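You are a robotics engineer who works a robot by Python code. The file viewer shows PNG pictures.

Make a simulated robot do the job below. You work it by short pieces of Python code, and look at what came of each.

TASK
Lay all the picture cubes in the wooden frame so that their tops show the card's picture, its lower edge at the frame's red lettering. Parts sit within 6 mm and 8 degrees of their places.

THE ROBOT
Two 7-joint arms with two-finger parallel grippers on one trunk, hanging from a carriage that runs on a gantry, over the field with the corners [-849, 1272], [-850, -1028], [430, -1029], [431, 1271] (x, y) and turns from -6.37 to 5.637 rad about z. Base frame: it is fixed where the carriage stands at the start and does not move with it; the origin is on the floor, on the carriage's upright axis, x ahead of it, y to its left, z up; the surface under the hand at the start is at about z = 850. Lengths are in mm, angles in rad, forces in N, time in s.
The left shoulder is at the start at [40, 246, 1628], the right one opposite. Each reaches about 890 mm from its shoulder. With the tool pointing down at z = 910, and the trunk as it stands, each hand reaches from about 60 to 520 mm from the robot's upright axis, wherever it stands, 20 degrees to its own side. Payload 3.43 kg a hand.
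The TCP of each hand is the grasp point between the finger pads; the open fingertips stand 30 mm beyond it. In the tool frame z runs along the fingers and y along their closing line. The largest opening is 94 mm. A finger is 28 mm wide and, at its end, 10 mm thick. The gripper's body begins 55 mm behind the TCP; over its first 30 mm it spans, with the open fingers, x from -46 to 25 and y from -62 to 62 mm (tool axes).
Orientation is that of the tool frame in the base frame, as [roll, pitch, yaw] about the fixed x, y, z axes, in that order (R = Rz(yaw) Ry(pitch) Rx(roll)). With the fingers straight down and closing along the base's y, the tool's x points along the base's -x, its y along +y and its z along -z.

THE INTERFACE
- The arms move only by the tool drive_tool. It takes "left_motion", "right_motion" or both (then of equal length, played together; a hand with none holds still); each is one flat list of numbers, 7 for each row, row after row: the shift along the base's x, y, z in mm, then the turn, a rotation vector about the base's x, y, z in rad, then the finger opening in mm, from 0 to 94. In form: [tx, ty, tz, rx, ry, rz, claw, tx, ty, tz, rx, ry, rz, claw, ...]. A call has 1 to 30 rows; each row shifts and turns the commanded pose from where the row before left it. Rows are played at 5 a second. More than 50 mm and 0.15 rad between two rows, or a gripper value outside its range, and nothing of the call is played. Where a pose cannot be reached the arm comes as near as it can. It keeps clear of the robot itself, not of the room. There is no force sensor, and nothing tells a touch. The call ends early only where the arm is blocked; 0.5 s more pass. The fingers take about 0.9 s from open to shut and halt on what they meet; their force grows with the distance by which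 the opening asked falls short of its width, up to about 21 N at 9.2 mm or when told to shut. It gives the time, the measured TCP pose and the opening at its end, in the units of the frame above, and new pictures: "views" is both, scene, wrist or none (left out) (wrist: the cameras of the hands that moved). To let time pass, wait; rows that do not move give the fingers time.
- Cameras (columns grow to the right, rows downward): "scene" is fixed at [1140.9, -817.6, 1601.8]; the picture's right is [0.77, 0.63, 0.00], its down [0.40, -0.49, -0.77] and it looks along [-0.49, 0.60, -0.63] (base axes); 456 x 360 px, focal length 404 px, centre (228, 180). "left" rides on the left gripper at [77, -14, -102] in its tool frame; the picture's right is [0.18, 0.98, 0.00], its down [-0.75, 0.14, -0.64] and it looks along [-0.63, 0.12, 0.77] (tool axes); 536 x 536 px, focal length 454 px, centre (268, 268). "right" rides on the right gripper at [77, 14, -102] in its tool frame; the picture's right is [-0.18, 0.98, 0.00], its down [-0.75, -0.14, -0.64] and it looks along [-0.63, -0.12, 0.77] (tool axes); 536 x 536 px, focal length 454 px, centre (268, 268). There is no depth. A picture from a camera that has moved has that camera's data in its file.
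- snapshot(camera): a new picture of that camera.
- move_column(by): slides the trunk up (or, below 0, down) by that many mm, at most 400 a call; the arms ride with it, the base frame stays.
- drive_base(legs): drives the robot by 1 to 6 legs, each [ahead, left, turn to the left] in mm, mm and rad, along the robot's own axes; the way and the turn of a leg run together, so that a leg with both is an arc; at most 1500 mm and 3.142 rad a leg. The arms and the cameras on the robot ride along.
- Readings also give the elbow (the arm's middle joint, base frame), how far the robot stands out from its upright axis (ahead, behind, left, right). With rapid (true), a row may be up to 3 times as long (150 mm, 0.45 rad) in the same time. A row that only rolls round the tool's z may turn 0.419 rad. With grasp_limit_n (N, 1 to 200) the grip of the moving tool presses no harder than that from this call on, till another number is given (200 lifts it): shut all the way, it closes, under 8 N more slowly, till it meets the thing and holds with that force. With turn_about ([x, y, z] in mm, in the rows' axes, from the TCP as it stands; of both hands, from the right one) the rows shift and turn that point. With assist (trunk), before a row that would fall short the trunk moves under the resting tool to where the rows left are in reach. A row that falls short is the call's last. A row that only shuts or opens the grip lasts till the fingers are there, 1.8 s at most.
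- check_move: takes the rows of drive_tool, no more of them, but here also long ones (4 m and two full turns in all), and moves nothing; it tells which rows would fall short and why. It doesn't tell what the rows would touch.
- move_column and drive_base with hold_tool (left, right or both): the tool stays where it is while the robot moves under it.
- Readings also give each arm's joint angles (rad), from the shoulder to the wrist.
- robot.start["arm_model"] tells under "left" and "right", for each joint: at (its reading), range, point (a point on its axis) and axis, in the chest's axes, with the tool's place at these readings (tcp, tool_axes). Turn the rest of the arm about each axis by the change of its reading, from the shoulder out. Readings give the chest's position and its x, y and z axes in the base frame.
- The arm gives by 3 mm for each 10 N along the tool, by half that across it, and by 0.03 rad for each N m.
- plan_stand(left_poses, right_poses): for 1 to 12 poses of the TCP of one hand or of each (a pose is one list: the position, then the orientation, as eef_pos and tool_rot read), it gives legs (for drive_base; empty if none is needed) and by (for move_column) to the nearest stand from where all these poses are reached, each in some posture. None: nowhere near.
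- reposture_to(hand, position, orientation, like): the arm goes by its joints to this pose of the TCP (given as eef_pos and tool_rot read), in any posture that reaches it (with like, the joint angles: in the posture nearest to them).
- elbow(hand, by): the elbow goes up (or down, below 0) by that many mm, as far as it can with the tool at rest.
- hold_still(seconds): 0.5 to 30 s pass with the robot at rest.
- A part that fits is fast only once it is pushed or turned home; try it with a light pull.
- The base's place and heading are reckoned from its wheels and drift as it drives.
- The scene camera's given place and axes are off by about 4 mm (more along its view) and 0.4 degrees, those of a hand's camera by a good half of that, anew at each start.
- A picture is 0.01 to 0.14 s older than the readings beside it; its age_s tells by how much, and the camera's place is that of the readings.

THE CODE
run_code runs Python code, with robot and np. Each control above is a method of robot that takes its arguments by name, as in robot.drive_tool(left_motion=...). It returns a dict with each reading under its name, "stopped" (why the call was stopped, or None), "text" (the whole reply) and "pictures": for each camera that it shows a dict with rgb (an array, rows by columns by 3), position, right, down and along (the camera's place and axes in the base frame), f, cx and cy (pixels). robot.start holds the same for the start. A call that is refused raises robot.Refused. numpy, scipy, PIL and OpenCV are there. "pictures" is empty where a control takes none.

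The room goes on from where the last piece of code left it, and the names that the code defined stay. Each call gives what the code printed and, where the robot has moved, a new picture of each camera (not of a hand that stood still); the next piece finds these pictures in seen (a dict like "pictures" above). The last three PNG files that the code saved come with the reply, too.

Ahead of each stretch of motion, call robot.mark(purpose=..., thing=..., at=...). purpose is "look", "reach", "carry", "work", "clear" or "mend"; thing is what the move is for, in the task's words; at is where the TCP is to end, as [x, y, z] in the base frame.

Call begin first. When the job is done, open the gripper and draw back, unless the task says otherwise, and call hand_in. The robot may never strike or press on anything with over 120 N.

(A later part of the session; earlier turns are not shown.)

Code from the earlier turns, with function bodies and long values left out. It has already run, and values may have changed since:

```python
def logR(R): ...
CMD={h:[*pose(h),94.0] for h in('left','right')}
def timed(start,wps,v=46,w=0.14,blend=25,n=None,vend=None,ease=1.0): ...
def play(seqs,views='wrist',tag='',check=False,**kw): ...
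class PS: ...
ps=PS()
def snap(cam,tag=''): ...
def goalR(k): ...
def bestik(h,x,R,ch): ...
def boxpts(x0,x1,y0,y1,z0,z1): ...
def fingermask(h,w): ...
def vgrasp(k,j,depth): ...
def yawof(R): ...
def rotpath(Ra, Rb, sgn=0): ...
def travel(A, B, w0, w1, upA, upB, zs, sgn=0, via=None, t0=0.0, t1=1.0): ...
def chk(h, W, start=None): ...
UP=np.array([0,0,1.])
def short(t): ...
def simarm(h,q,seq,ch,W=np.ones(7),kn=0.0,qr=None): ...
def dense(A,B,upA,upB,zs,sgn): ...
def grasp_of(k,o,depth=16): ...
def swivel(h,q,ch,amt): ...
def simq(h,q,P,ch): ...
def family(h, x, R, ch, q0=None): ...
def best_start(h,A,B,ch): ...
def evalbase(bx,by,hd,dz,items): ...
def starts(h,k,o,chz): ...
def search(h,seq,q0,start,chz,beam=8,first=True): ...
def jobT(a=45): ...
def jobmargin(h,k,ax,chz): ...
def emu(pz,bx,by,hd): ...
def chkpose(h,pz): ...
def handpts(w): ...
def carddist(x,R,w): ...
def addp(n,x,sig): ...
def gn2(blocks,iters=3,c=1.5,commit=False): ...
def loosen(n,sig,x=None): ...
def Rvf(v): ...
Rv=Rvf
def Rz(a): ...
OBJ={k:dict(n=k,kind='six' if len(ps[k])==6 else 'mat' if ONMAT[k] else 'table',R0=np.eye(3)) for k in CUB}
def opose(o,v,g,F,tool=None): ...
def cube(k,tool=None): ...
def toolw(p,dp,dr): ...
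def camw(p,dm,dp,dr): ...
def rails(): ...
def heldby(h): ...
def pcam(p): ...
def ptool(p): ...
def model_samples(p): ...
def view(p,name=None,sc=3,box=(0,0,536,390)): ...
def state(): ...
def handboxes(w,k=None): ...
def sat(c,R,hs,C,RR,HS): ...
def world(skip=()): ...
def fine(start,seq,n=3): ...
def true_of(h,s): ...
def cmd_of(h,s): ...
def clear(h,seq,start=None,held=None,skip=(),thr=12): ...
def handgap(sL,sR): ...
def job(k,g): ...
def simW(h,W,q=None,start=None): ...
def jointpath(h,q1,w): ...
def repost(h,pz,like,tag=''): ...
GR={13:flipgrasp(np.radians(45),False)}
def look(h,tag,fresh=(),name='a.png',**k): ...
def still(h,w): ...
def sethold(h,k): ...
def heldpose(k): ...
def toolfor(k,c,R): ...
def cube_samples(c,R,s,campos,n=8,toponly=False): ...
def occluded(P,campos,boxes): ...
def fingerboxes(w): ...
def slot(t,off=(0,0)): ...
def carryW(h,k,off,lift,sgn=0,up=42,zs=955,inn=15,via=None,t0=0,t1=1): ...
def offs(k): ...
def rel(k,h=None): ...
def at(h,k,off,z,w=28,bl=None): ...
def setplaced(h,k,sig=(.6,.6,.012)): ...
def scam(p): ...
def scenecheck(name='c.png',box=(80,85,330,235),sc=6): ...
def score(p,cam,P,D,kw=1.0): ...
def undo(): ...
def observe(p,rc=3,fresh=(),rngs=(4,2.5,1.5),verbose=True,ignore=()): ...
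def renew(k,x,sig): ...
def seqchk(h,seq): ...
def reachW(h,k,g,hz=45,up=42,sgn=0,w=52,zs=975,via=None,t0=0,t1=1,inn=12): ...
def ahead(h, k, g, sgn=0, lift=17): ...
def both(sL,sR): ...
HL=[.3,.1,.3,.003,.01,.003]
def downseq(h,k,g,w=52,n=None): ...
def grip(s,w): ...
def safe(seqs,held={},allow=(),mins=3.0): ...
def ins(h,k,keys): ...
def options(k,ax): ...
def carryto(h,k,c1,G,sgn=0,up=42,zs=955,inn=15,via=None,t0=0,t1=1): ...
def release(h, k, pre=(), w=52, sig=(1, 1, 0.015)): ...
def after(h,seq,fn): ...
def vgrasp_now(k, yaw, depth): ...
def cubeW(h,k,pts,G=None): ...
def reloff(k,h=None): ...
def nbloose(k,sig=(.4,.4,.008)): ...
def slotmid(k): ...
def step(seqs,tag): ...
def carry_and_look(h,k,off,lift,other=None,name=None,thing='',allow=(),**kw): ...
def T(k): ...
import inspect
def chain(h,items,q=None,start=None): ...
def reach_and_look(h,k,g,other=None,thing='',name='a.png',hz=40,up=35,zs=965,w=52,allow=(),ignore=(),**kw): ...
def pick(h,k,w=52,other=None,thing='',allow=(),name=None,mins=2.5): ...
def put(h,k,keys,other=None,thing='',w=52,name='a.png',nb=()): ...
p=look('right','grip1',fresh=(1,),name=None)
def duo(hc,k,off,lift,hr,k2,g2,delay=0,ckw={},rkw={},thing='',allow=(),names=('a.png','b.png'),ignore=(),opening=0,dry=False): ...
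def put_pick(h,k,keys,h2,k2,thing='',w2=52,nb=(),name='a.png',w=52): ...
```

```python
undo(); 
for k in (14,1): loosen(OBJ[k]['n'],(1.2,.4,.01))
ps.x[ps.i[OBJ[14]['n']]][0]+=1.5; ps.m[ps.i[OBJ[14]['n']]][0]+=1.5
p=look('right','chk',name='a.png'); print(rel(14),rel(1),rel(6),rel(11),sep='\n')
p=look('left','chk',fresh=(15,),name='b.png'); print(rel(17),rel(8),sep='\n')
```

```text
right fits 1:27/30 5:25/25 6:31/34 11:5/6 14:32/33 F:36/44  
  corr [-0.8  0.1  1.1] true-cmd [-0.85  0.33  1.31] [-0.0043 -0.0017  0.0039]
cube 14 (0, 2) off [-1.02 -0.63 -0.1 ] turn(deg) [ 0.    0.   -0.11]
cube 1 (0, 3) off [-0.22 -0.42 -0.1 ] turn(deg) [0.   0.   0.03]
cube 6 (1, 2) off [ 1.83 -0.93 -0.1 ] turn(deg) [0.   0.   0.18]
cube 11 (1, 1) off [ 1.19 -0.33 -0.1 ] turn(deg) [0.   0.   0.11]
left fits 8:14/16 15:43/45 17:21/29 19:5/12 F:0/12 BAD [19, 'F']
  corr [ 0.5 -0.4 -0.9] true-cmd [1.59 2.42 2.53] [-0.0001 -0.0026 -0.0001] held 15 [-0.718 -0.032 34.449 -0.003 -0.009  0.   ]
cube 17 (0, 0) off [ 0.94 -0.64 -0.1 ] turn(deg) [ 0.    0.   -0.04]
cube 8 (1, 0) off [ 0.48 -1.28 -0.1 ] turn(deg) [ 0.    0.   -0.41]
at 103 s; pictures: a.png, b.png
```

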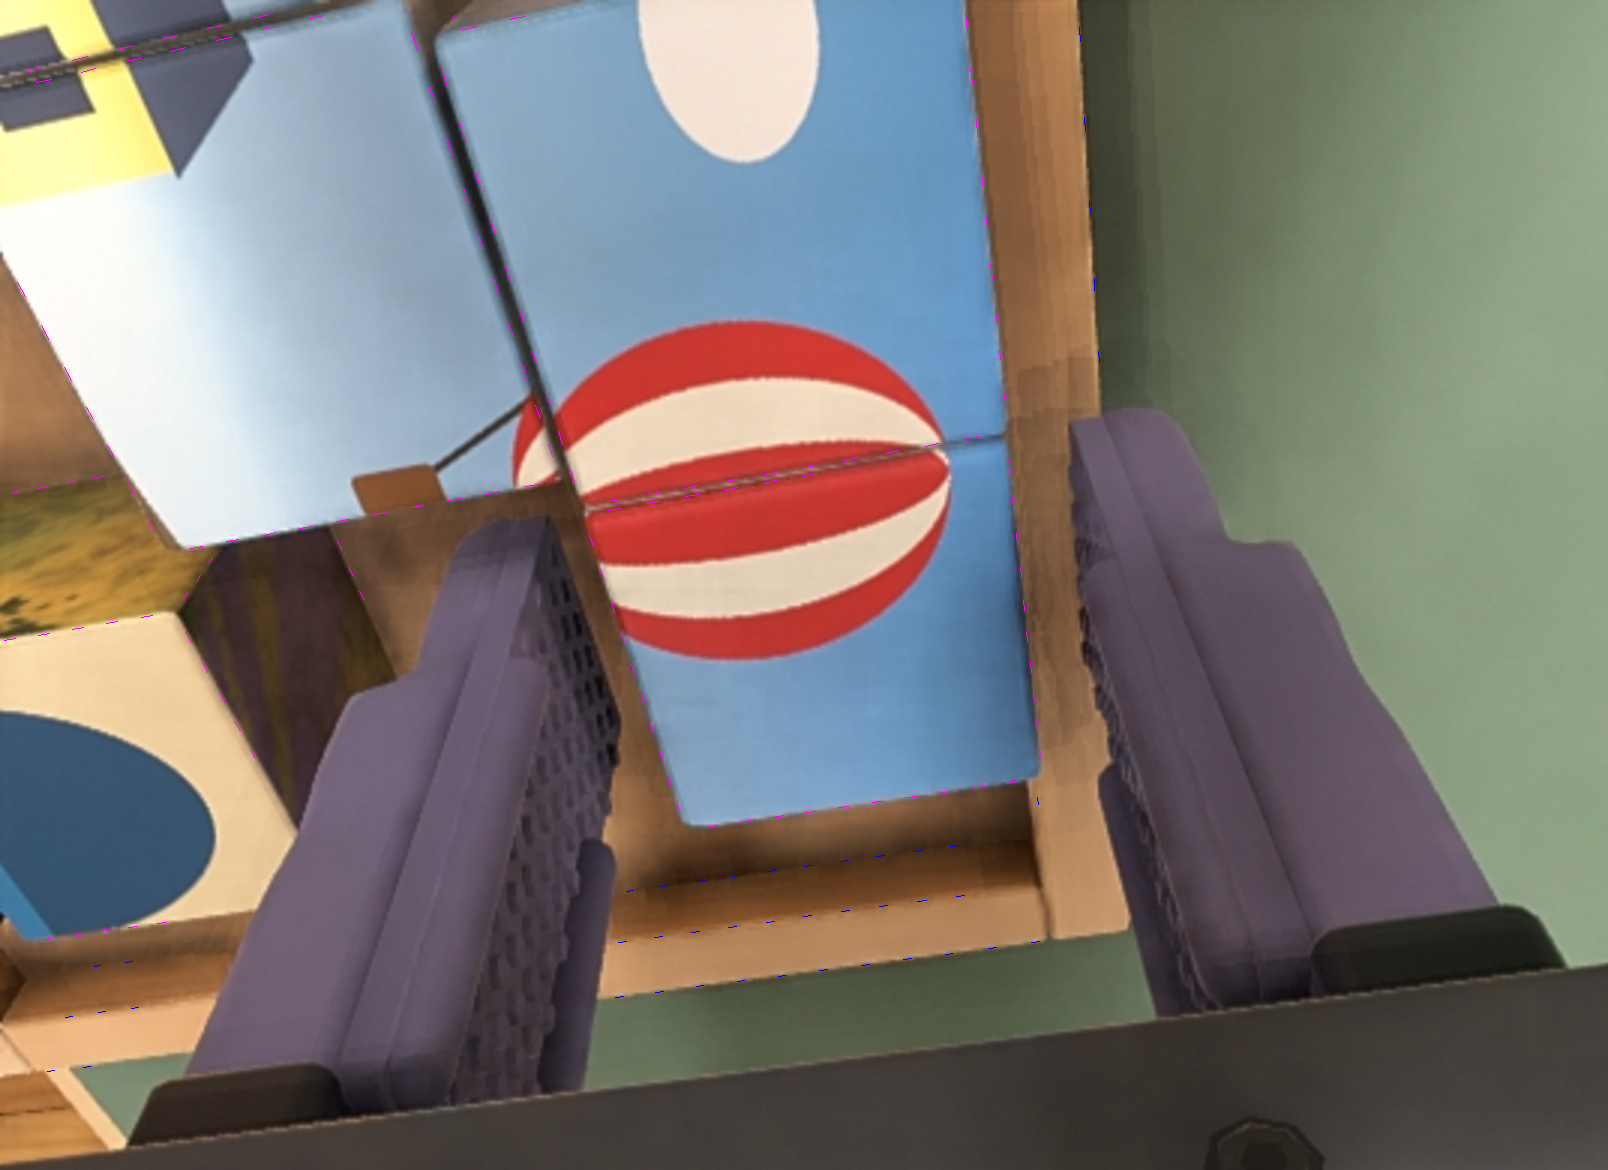

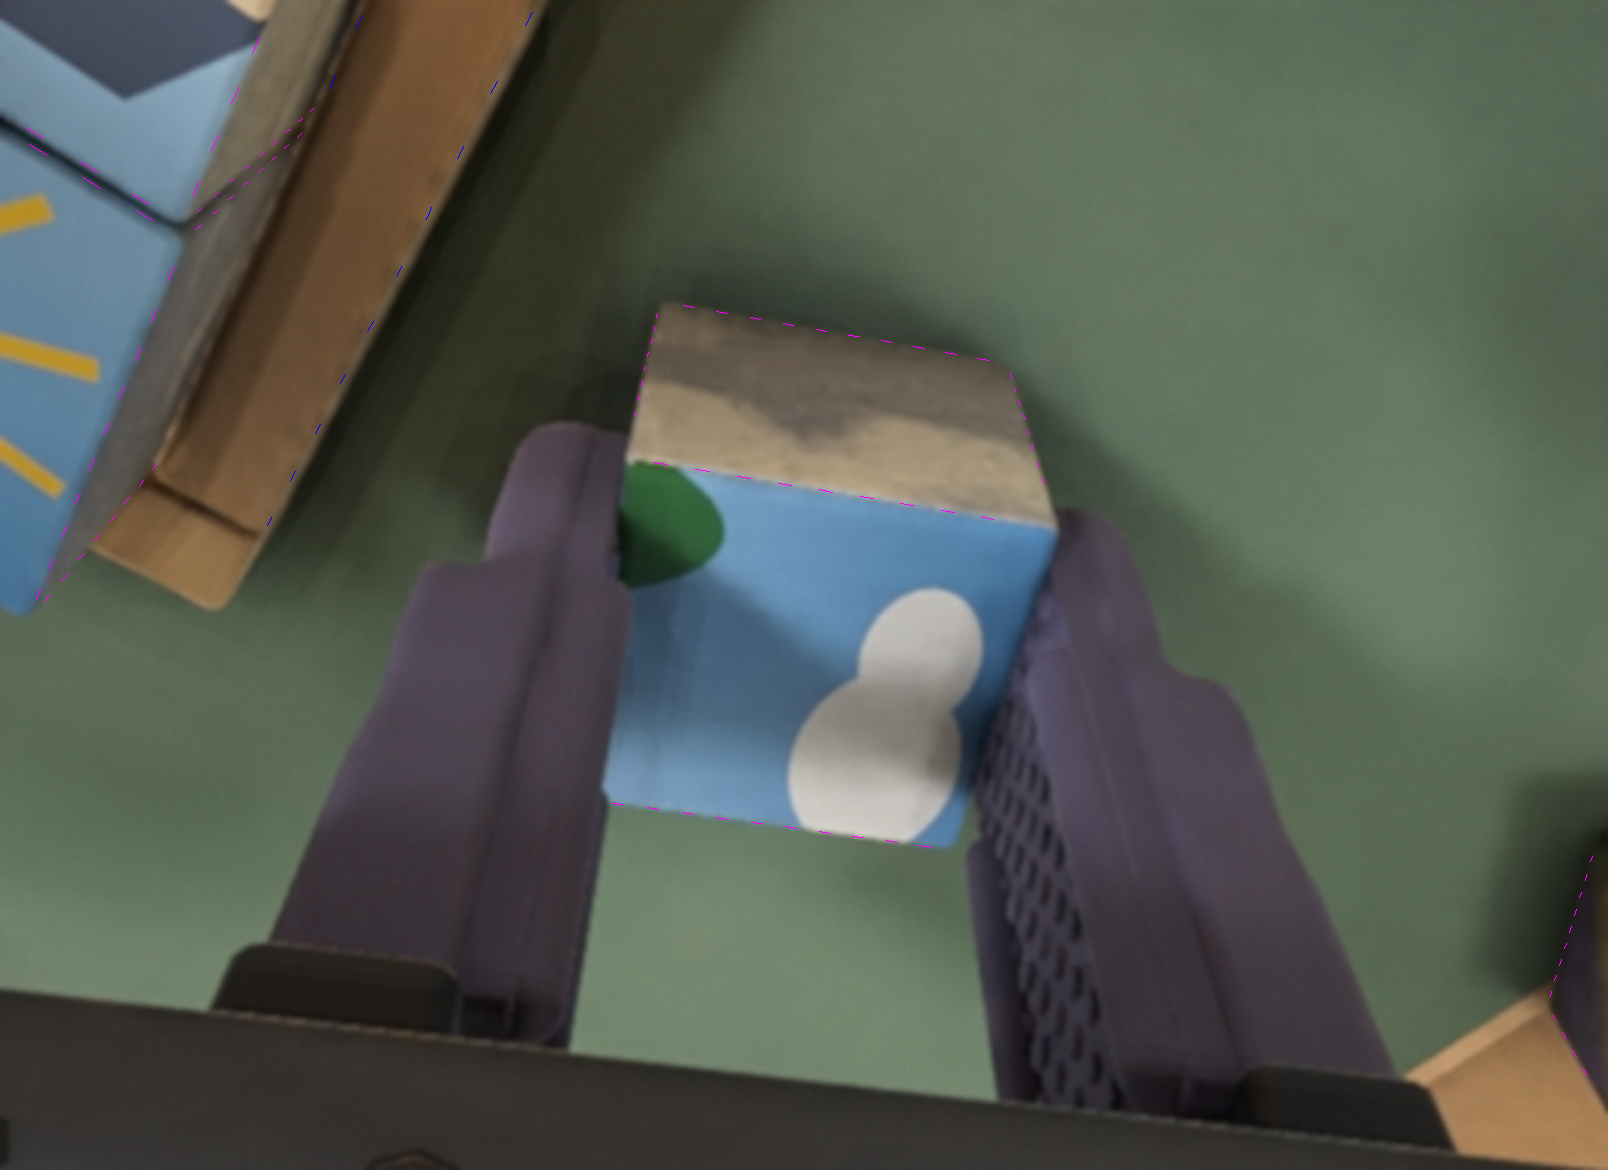

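```python
def reachW(h,k,g,hz=45,up=42,sgn=0,w=52,zs=975,via=None,t0=0,t1=1,inn=12):
    A,B=job(k,g); ax=-A[1][:,2] if A[1][2,2]<-0.9 else UP; pre=cmd_of(h,(A[0]+hz*ax,A[1]))
    return travel(CMD[h],pre,CMD[h][2],w,up*UP,inn*UP,zs,sgn,via,t0,t1)
def downseq(h,k,g,w=52,n=None):
    A,B=job(k,g); G=cmd_of(h,(A[0],A[1],w)); ax=-A[1][:,2] if A[1][2,2]<-0.9 else UP; d=CMD[h][0]-G[0]; al=d@ax; lat=d-al*ax
    out=[]
    for t in ([.22,.5,.75,.92,1] if not n or n==5 else list(np.sin(np.linspace(0,1,n+1)[1:]*np.pi/2)**1.5)):
        u=min(1,t*2.2); out.append([G[0]+al*(1-t)*ax+lat*(1-u),Rv(logR(G[1]@CMD[h][1].T)*u)@CMD[h][1],w])
    return out
r=duo('left',15,(-6.5,4.5),17,'right',2,vgrasp(2,1,15),delay=0,ckw=dict(inn=28,zs=960),thing='picture cube for row 1, column 5; other hand goes to the next cube')
```

```text
left 18 {'cube-mat': (8.2, 0.3), 'cube-8': (10.8, 3.3), 'cube-17': (10.9, 3.3), 'cube-1': (3.0, 15.7), 'cube-rail0': (6.1, 18.0), 'cube-rail2': (6.1, 18.0)}
right 11 {'tip-1': (5.8, 0.3), 'tip-6': (9.0, 0.3), 'tip-14': (6.2, 0.3)}
hands (44, 'wrist', 'cam', 0.5)
18 rows: every row is in reach
  !! ["left joints allow a turn about the tool's z of: [4.712, -3.665]", "right joints allow a turn about the tool's z of: [6.283, -1.047]"]
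 t=106.9 left n=18 pos [ 322.4 -112.3  938.6] err [1.6 0.8 1.5] [ 0.001 -0.001  0.003] w 39.0 q [ 0.45  0.01 -1.61  1.1  -0.8  -0.92  0.78]
 t=106.9 right n=18 pos [ 61.7 -66.4 947. ] err [-0.6 -0.9 -0.3] [0.    0.006 0.   ] w 51.6 q [ 0.07  1.04 -1.23  1.6  -0.42 -0.33 -2.  ]
left fits 1:24/24 4:0/6 5:19/23 15:29/36 F:24/32  
  corr [-0.4  0.4 -0.8] true-cmd [1.   2.31 1.99] [-0.0028  0.0005  0.0018] held 15 [-0.699 -0.015 34.463 -0.002 -0.007  0.001]
bad []
cube 15 (0, 4) off [-7.17  4.29 16.43] turn(deg) [-0.12  0.08  0.08] [(None, 0.85), (None, None)]
right fits 2:66/70 4:62/65 M:6/6  
  corr [-0.5  0.7 -0.1] true-cmd [-0.75  0.97 -0.59] [0.0003 0.0042 0.0017]
bad [] moved [0.1 0.  0. ]
at 107 s; pictures: scene, right, left, a.png, b.png
```

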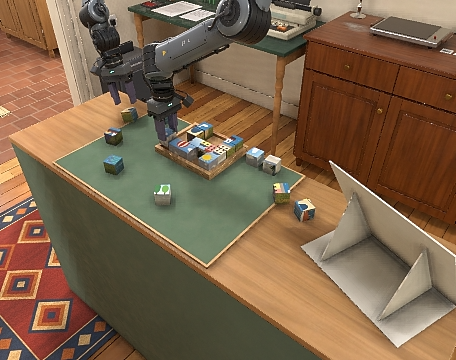

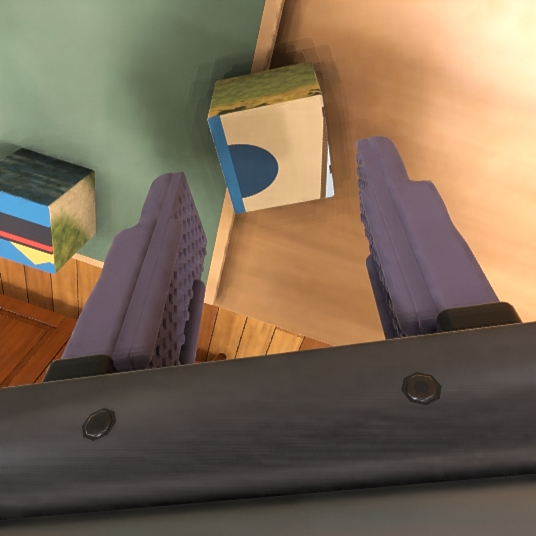

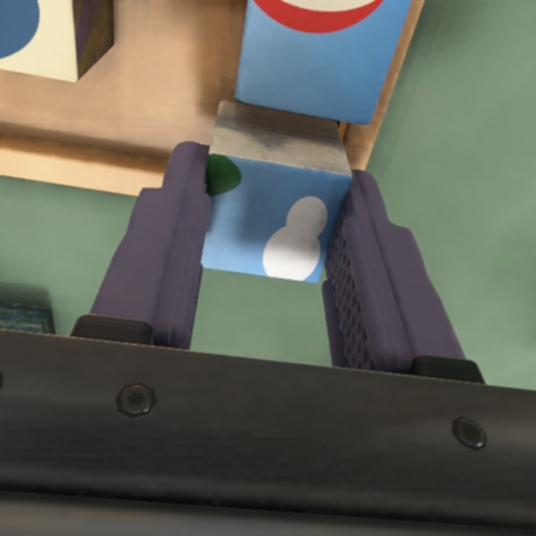

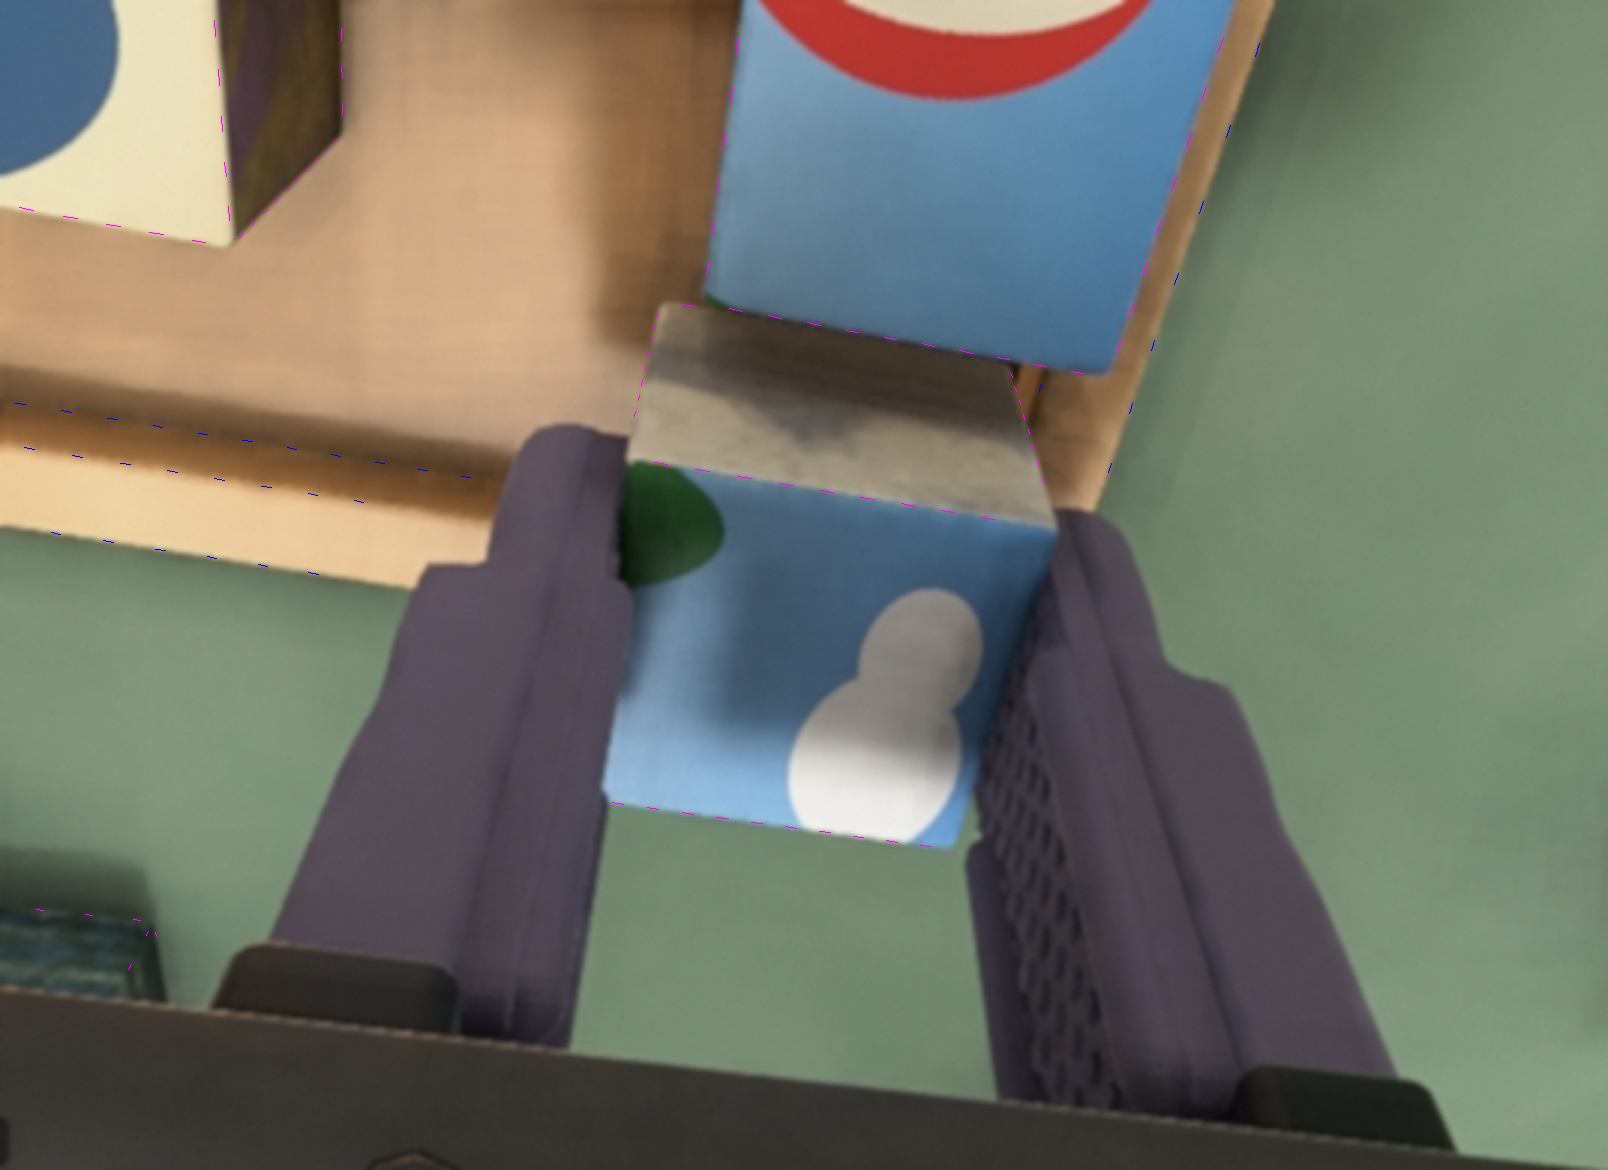

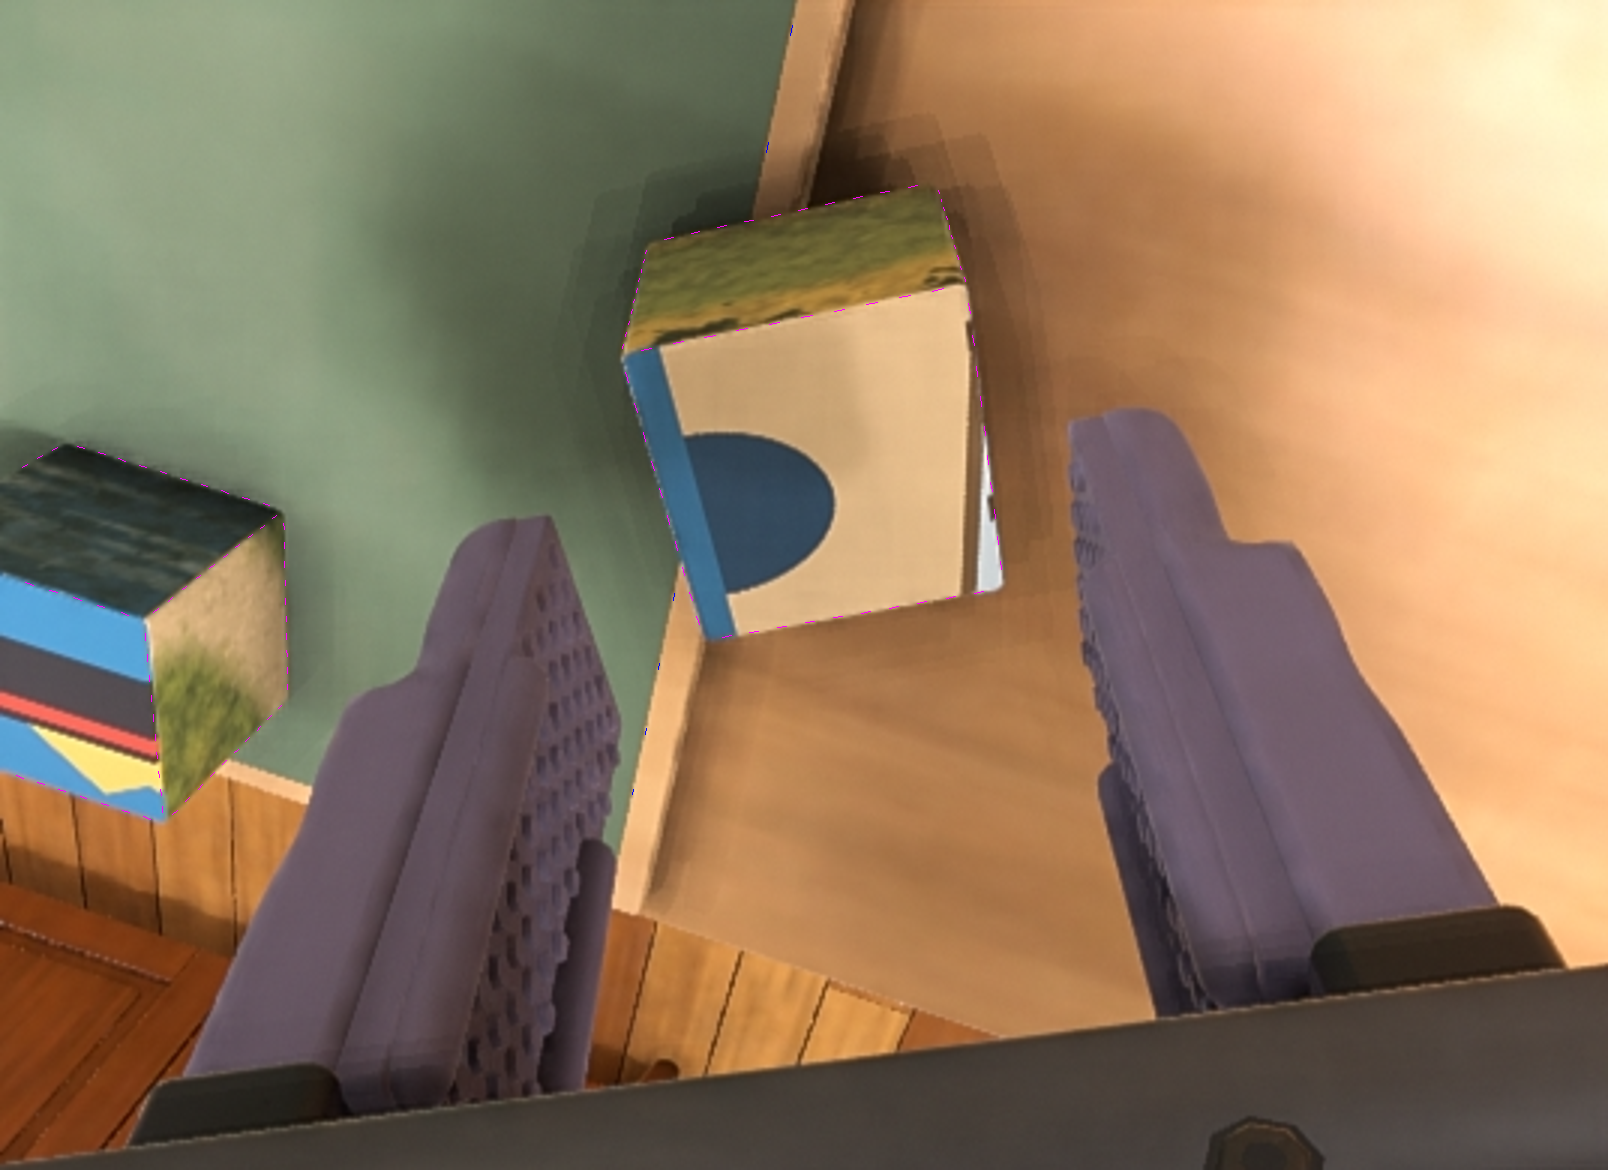

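```python
def in_pick(h,k,keys,h2,k2,thing='',w2=52,nb=(),name='a.png',fresh=(),sig=(.6,.6,.01)):
    pre=ins(h,k,keys); seqs={h:pre}
    if h2:
        s2=downseq(h2,k2,GR[k2],w=w2)
        while len(s2)<len(pre)-1: s2.append(s2[-1])
        print(clear(h2,s2,thr=8)); seqs[h2]=s2
    print(clear(h,pre,held=heldpose(k),thr=5)); r=play(seqs,check=True)
    if 'every row' not in r['text']: return
    if h2: seqs[h2]=s2+[grip(s2,28)]
    robot.mark(purpose='carry',thing=thing,at=[float(v) for v in pre[-1][0]])
    nbloose(k,sig); step(seqs,'in%d'%k); loosen(OBJ[k]['n'],HL)
    if h2: sethold(h2,k2)
    p=look(h,'in%d'%k,fresh=(k,)+tuple(fresh),name=name); print('bad',p['bad']); print(rel(k,h))
    for j in nb: print(rel(j))
    if h2: p2=look(h2,'grip%d'%k2,fresh=(k2,),name=None); print('bad',p2['bad'])
    return p
p=in_pick('left',15,[((-3.2,3.6),15.6),((0,3.0),14.8),((0.7,2.6),12.5),((0.6,1.8),7),((0.1,0.3),2.2),((-0.4,-0.7),0.2)],'right',2,thing='picture cube for row 1, column 5; other hand grips the next cube',nb=(1,))
```

```text
{('tip', 2): (6.1, 5.0), ('finger', 2): (7.1, 5.0)}
{('cube', 'rail0'): (1.1, 6.0), ('cube', 1): (0.3, 3.0), ('cube', 'rail2'): (0.7, 6.0), ('cube', 'floor'): (0.3, 6.0)}
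6 rows: every row is in reach
  !! ["left joints allow a turn about the tool's z of: [4.538, -3.491]", "right joints allow a turn about the tool's z of: [6.283, -1.571]"]
 t=108.7 left n=6 pos [ 329.7 -117.1  922.1] err [2.2 1.1 1.3] [ 0.001  0.003 -0.004] w 39.0 q [ 0.46  0.   -1.64  1.04 -0.75 -0.86  0.74]
 t=108.7 right n=6 pos [ 70.5 -67.6 908.6] err [-0.8 -0.7 -1.7] [ 0.002 -0.003  0.006] w 39.3 q [ 0.08  0.94 -1.25  1.44 -0.39 -0.27 -2.05]
left fits 1:29/29 5:21/26 15:19/19 F:18/24  
  corr [ 0.1  0.3 -0.5] true-cmd [1.81 2.45 2.11] [-0.0028  0.0023 -0.0052] held 15 [-0.708 -0.007 34.452 -0.002 -0.008  0.001]
bad []
cube 15 (0, 4) off [ 0.36 -0.56  0.32] turn(deg) [-0.01  0.2  -0.39]
cube 1 (0, 3) off [-0.11 -0.49 -0.1 ] turn(deg) [0.   0.   0.04]
right fits 2:47/47 4:47/51  
  corr [-0.3 -0.1  0.6] true-cmd [-1.93  0.6  -0.23] [-0.    -0.001  0.003] held 2 [ 0.471 -0.071 34.476 -0.003 -0.014  0.002]
bad []
at 109 s; pictures: scene, right, left, a.png
```

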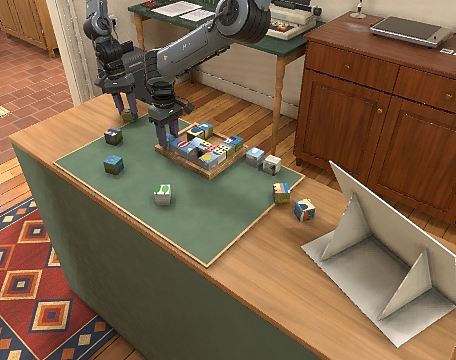

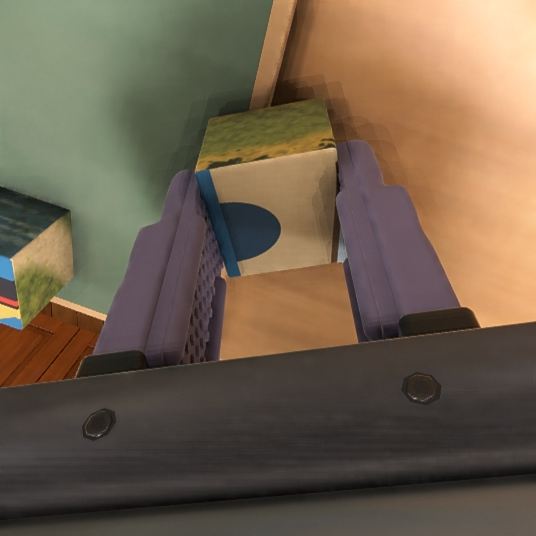

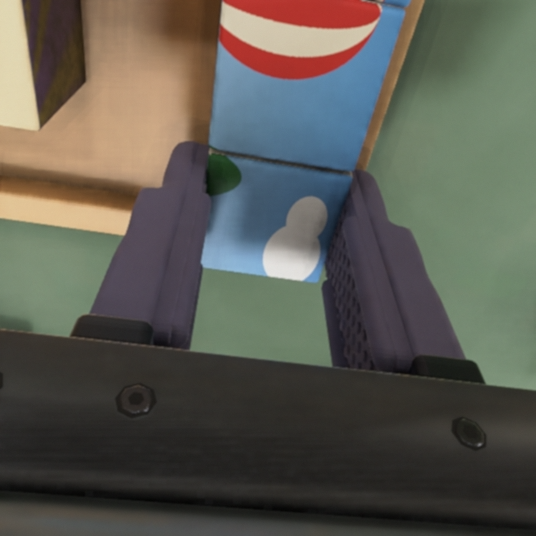

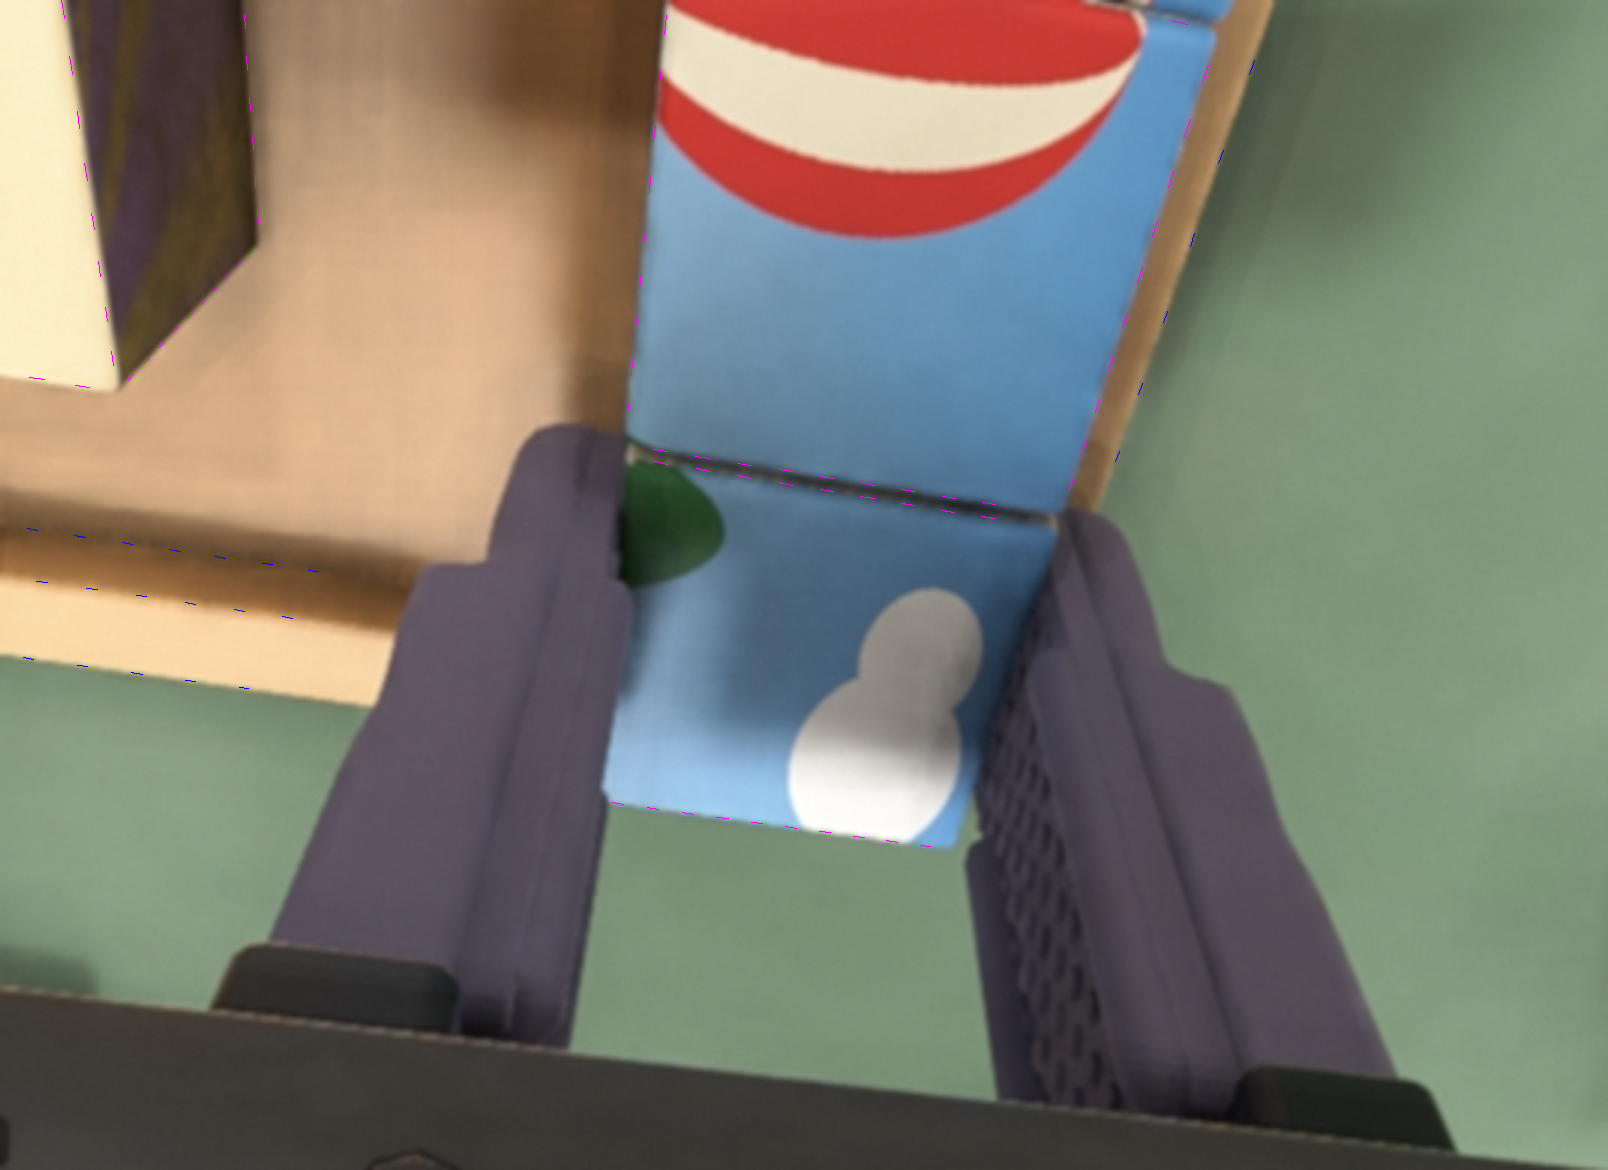

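```python
setplaced('left',15)
r=duo('right',2,(-8.5,1.0),17,'left',12,vgrasp(12,1,15),opening=4,delay=1,ckw=dict(inn=22,zs=950),thing='picture cube for row 3, column 5; other hand goes to the next cube')
```

```text
right 13 {'cube-mat': (1.1, 1.0), 'cube-table': (1.3, 0.3), 'cube-3': (8.7, 13.0), 'cube-5': (6.9, 13.0), 'cube-rail0': (6.1, 13.0)}
left 13 {'tip-1': (6.3, 4.0), 'tip-15': (6.0, 4.7), 'finger-1': (7.5, 0.3), 'finger-15': (7.0, 4.0)}
hands (43, 'wrist', 'cam', 6.0)
13 rows: every row is in reach
  !! ["left joints allow a turn about the tool's z of: [3.491, -5.585]", "right joints allow a turn about the tool's z of: [4.189, -1.222]"]
 t=112.2 right n=13 pos [321.2 -32.8 941. ] err [0.2 0.  1.1] [-0.002 -0.003  0.003] w 39.3 q [ 0.31  0.46 -1.64  1.56 -0.54 -1.01 -2.66]
 t=112.2 left n=13 pos [ 485.5 -291.6  951.9] err [2.4 1.4 1.2] [ 0.003  0.002 -0.003] w 52.1 q [ 0.82  0.29 -1.78  1.11 -0.85 -0.45 -0.07]
right fits 1:18/18 2:31/35 3:28/29 4:5/8 5:23/24 15:37/38 F:10/17  
  corr [-1.2  0.3  1.1] true-cmd [-0.98  0.07  0.47] [0.0001 0.0002 0.0049] held 2 [ 0.086 -0.115 34.826 -0.003 -0.022  0.002]
bad []
cube 2 (2, 4) off [-7.96  0.51 17.36] turn(deg) [-0.01  0.53  0.14] [(None, -1.73), (None, None)]
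left fits 12:65/70 F:0/6  
  corr [ 0.6  1.4 -0.4] true-cmd [1.22 2.77 0.73] [ 0.0024  0.0026 -0.0012]
bad [] moved [-0. -0. -0.]
at 112 s; pictures: scene, right, left, a.png, b.png
```

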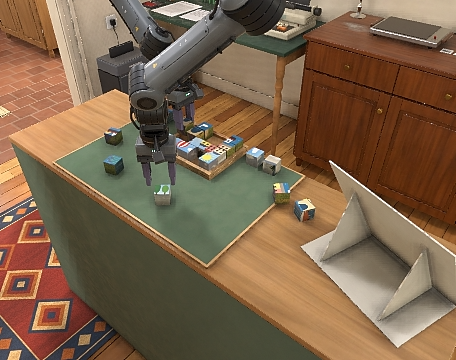

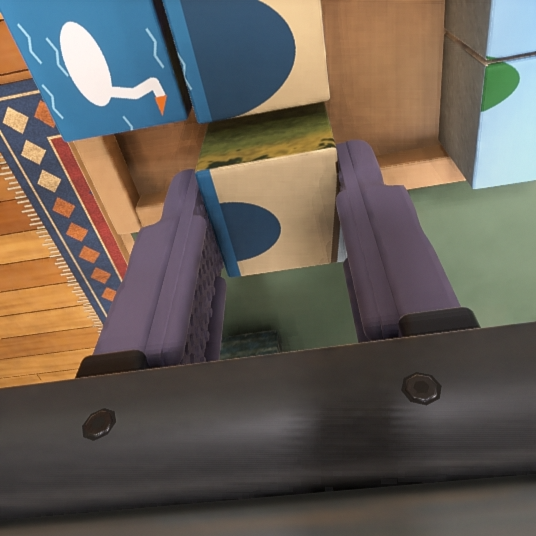

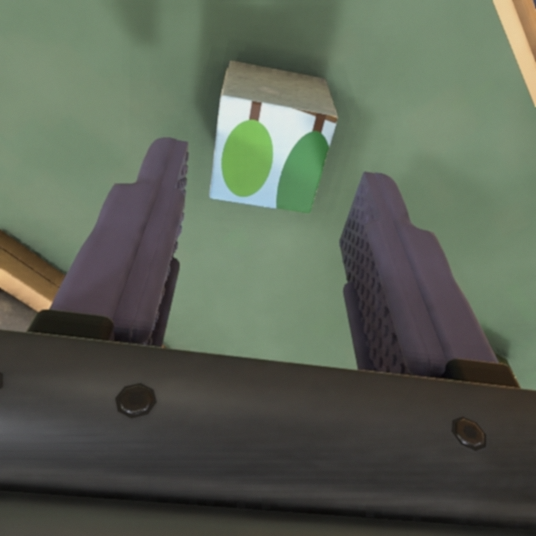

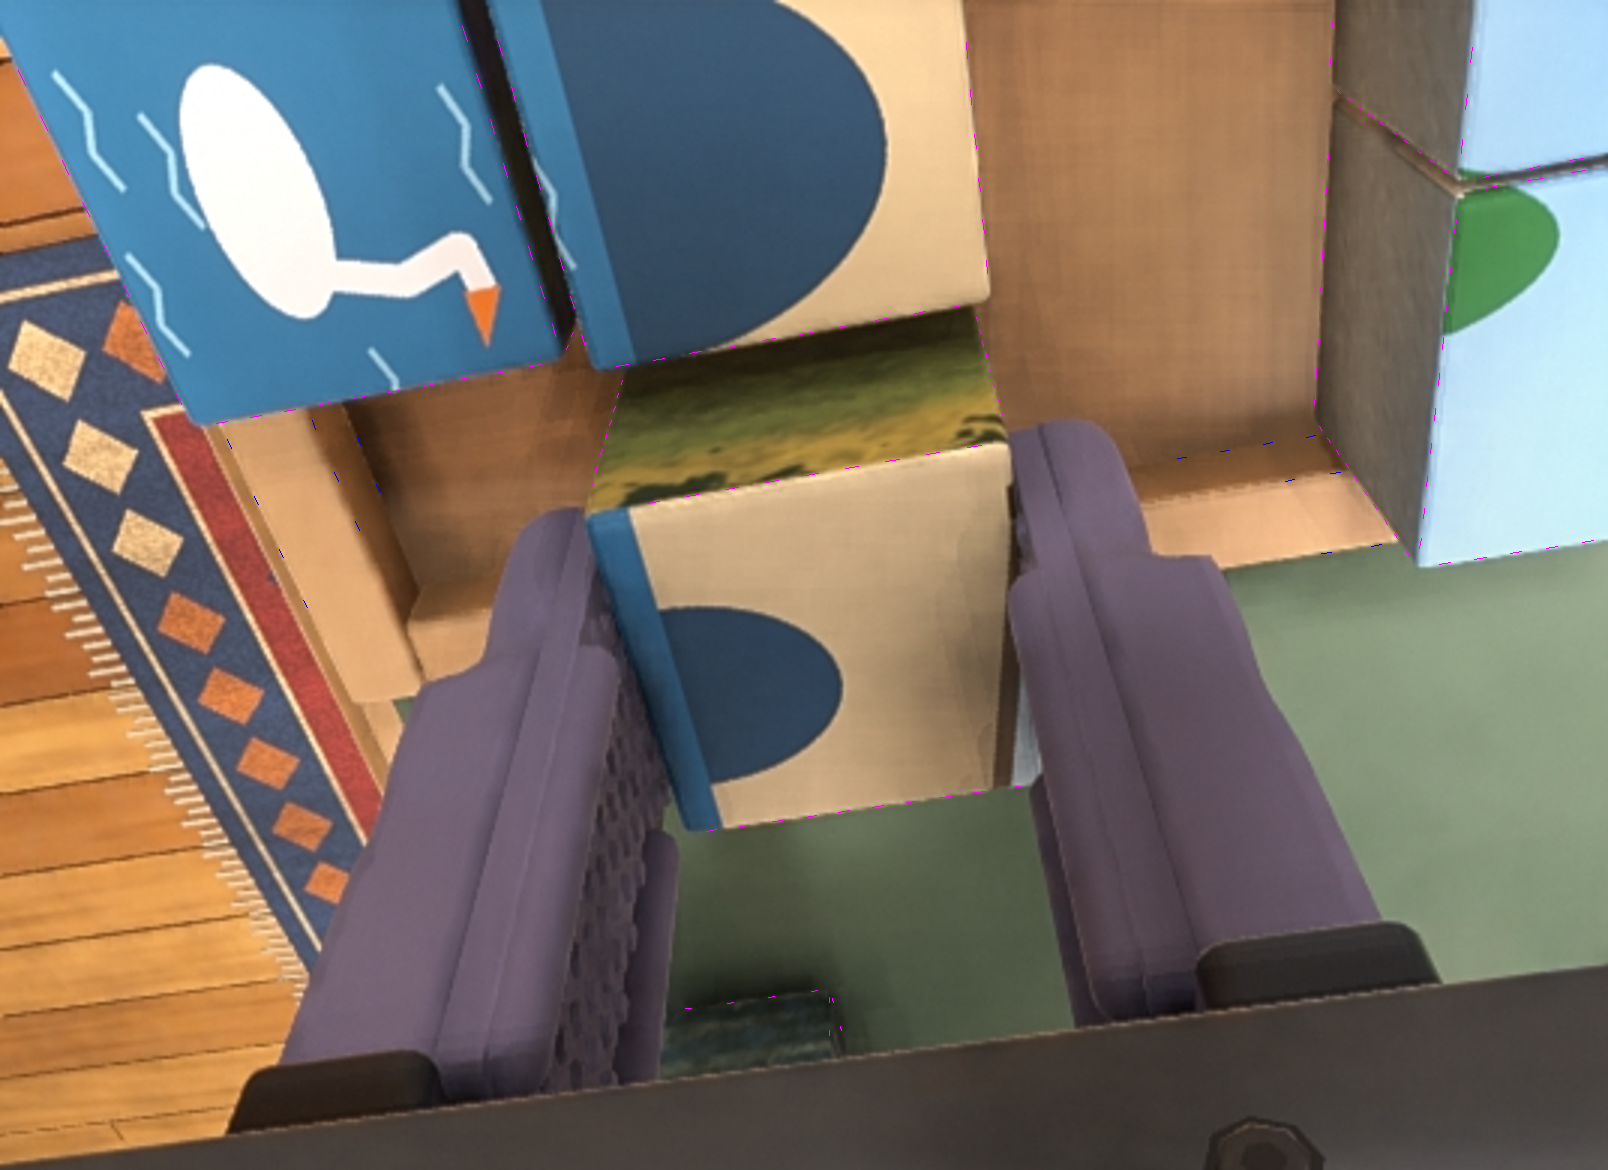

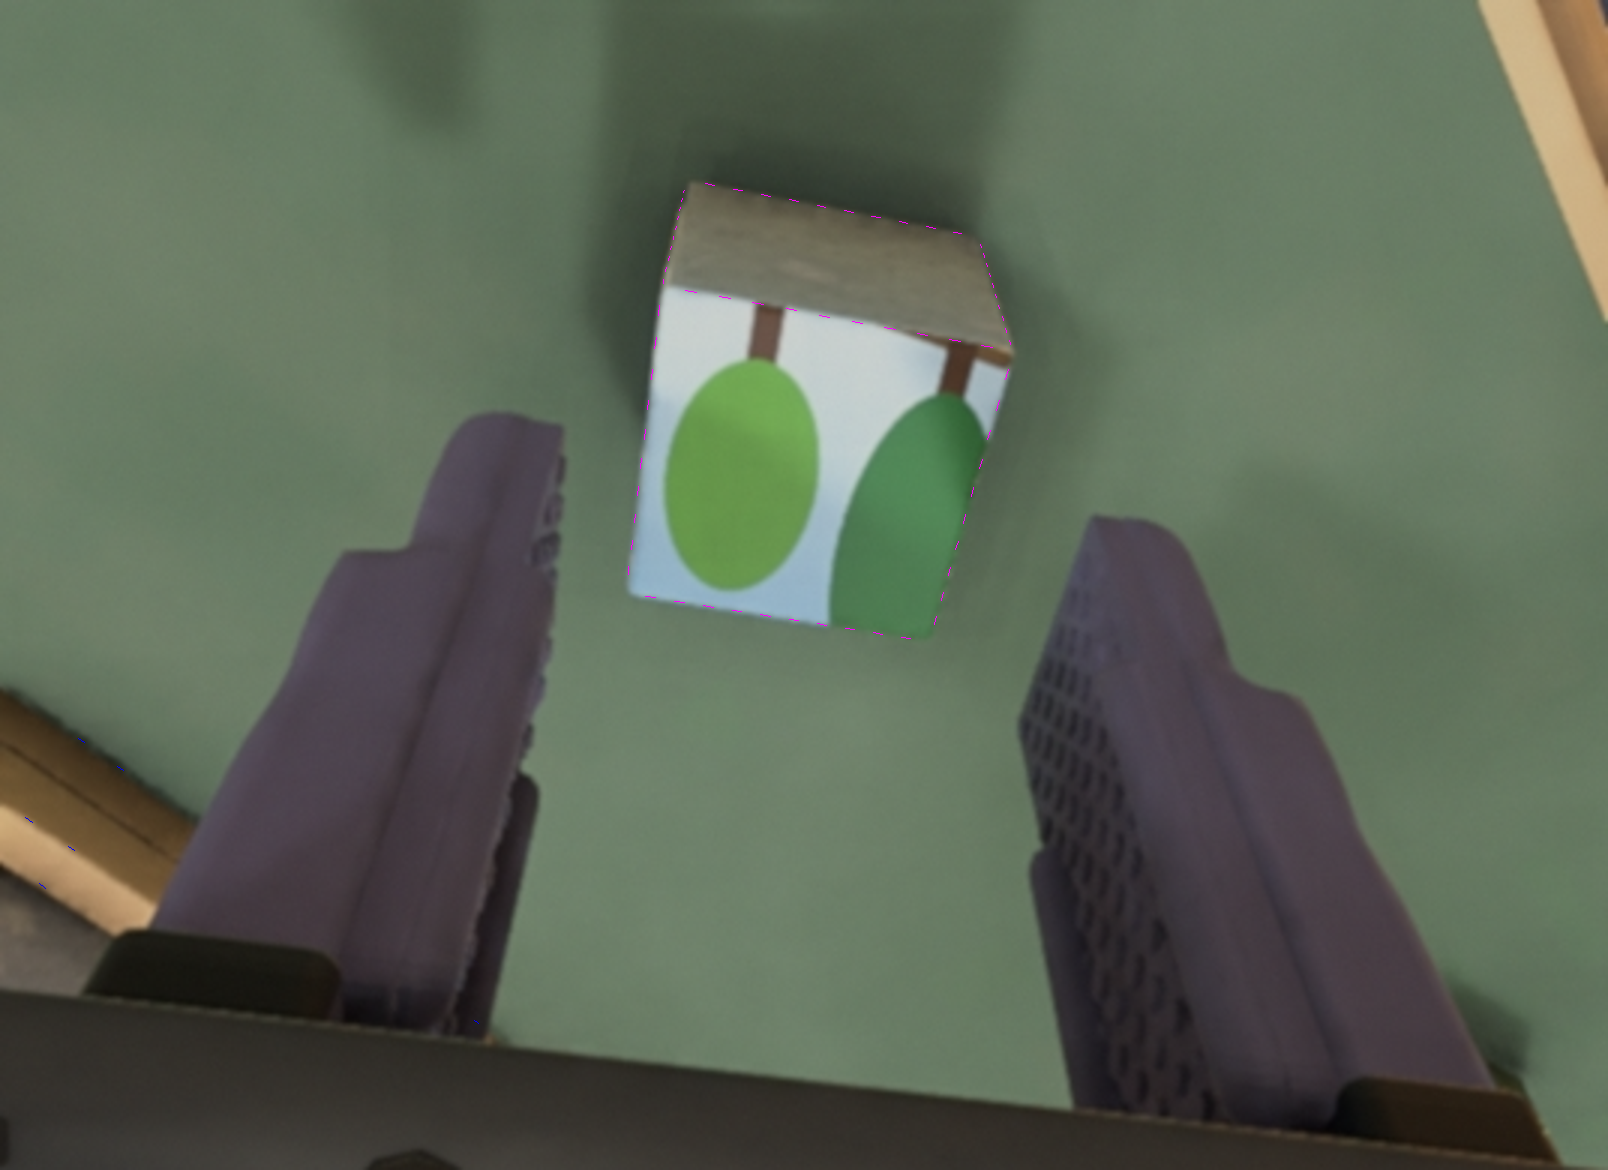

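```python
p=in_pick('right',2,[((-4.2,0.8),16),((-1.6,0.8),15),((-0.1,0.8),14.3),((0.2,0.8),12),((0.1,0.8),7),((-0.3,0.8),2.4),((-0.6,0.8),0.2)],'left',12,thing='picture cube for row 3, column 5; other hand grips the next cube',nb=(5,3),fresh=(5,),sig=(1.5,.5,.015))
```

```text
{('tip', 12): (6.1, 2.0), ('finger', 12): (7.1, 5.0)}
{('cube', 5): (-1.9, 4.0), ('cube', 3): (1.3, 7.0), ('cube', 'rail0'): (0.9, 7.0), ('tip', 5): (3.9, 4.0), ('cube', 'floor'): (0.3, 7.0)}
7 rows: every row is in reach
  !! ["left joints allow a turn about the tool's z of: [3.316, -5.236]", "right joints allow a turn about the tool's z of: [4.189, -1.222]"]
 t=114.1 right n=7 pos [326.9 -33.4 923.4] err [-1.1 -0.9  0.7] [ 0.004  0.003 -0.001] w 39.3 q [ 0.33  0.41 -1.69  1.48 -0.5  -0.95 -2.64]
 t=114.1 left n=7 pos [ 485.3 -292.4  914.1] err [1.6 1.  2. ] [ 0.002 -0.003 -0.   ] w 39.2 q [ 0.77  0.2  -1.83  0.92 -0.75 -0.38 -0.13]
right fits 1:19/21 2:19/19 3:32/36 5:26/27 15:34/34 F:10/13  
  corr [-1.2 -0.2 -1.1] true-cmd [-1.66 -0.36  0.18] [ 0.0053  0.0008 -0.001 ] held 2 [ 0.055 -0.109 34.848 -0.003 -0.022  0.002]
bad []
cube 2 (2, 4) off [-1.33  0.54 -0.12] turn(deg) [ 0.31  0.02 -0.32]
cube 5 (2, 3) off [-1.34 -0.53 -0.1 ] turn(deg) [ 0.    0.   -0.35]
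cube 3 (3, 3) off [-1.09  0.44 -0.1 ] turn(deg) [ 0.    0.   -0.18]
left fits 12:44/47  
  corr [-0.  0.  0.] true-cmd [1.57 2.87 2.6 ] [ 0.0026 -0.0013  0.0022] held 12 [ 0.037 -0.078 35.274 -0.001 -0.01   0.004]
bad []
at 114 s; pictures: scene, right, left, a.png
```

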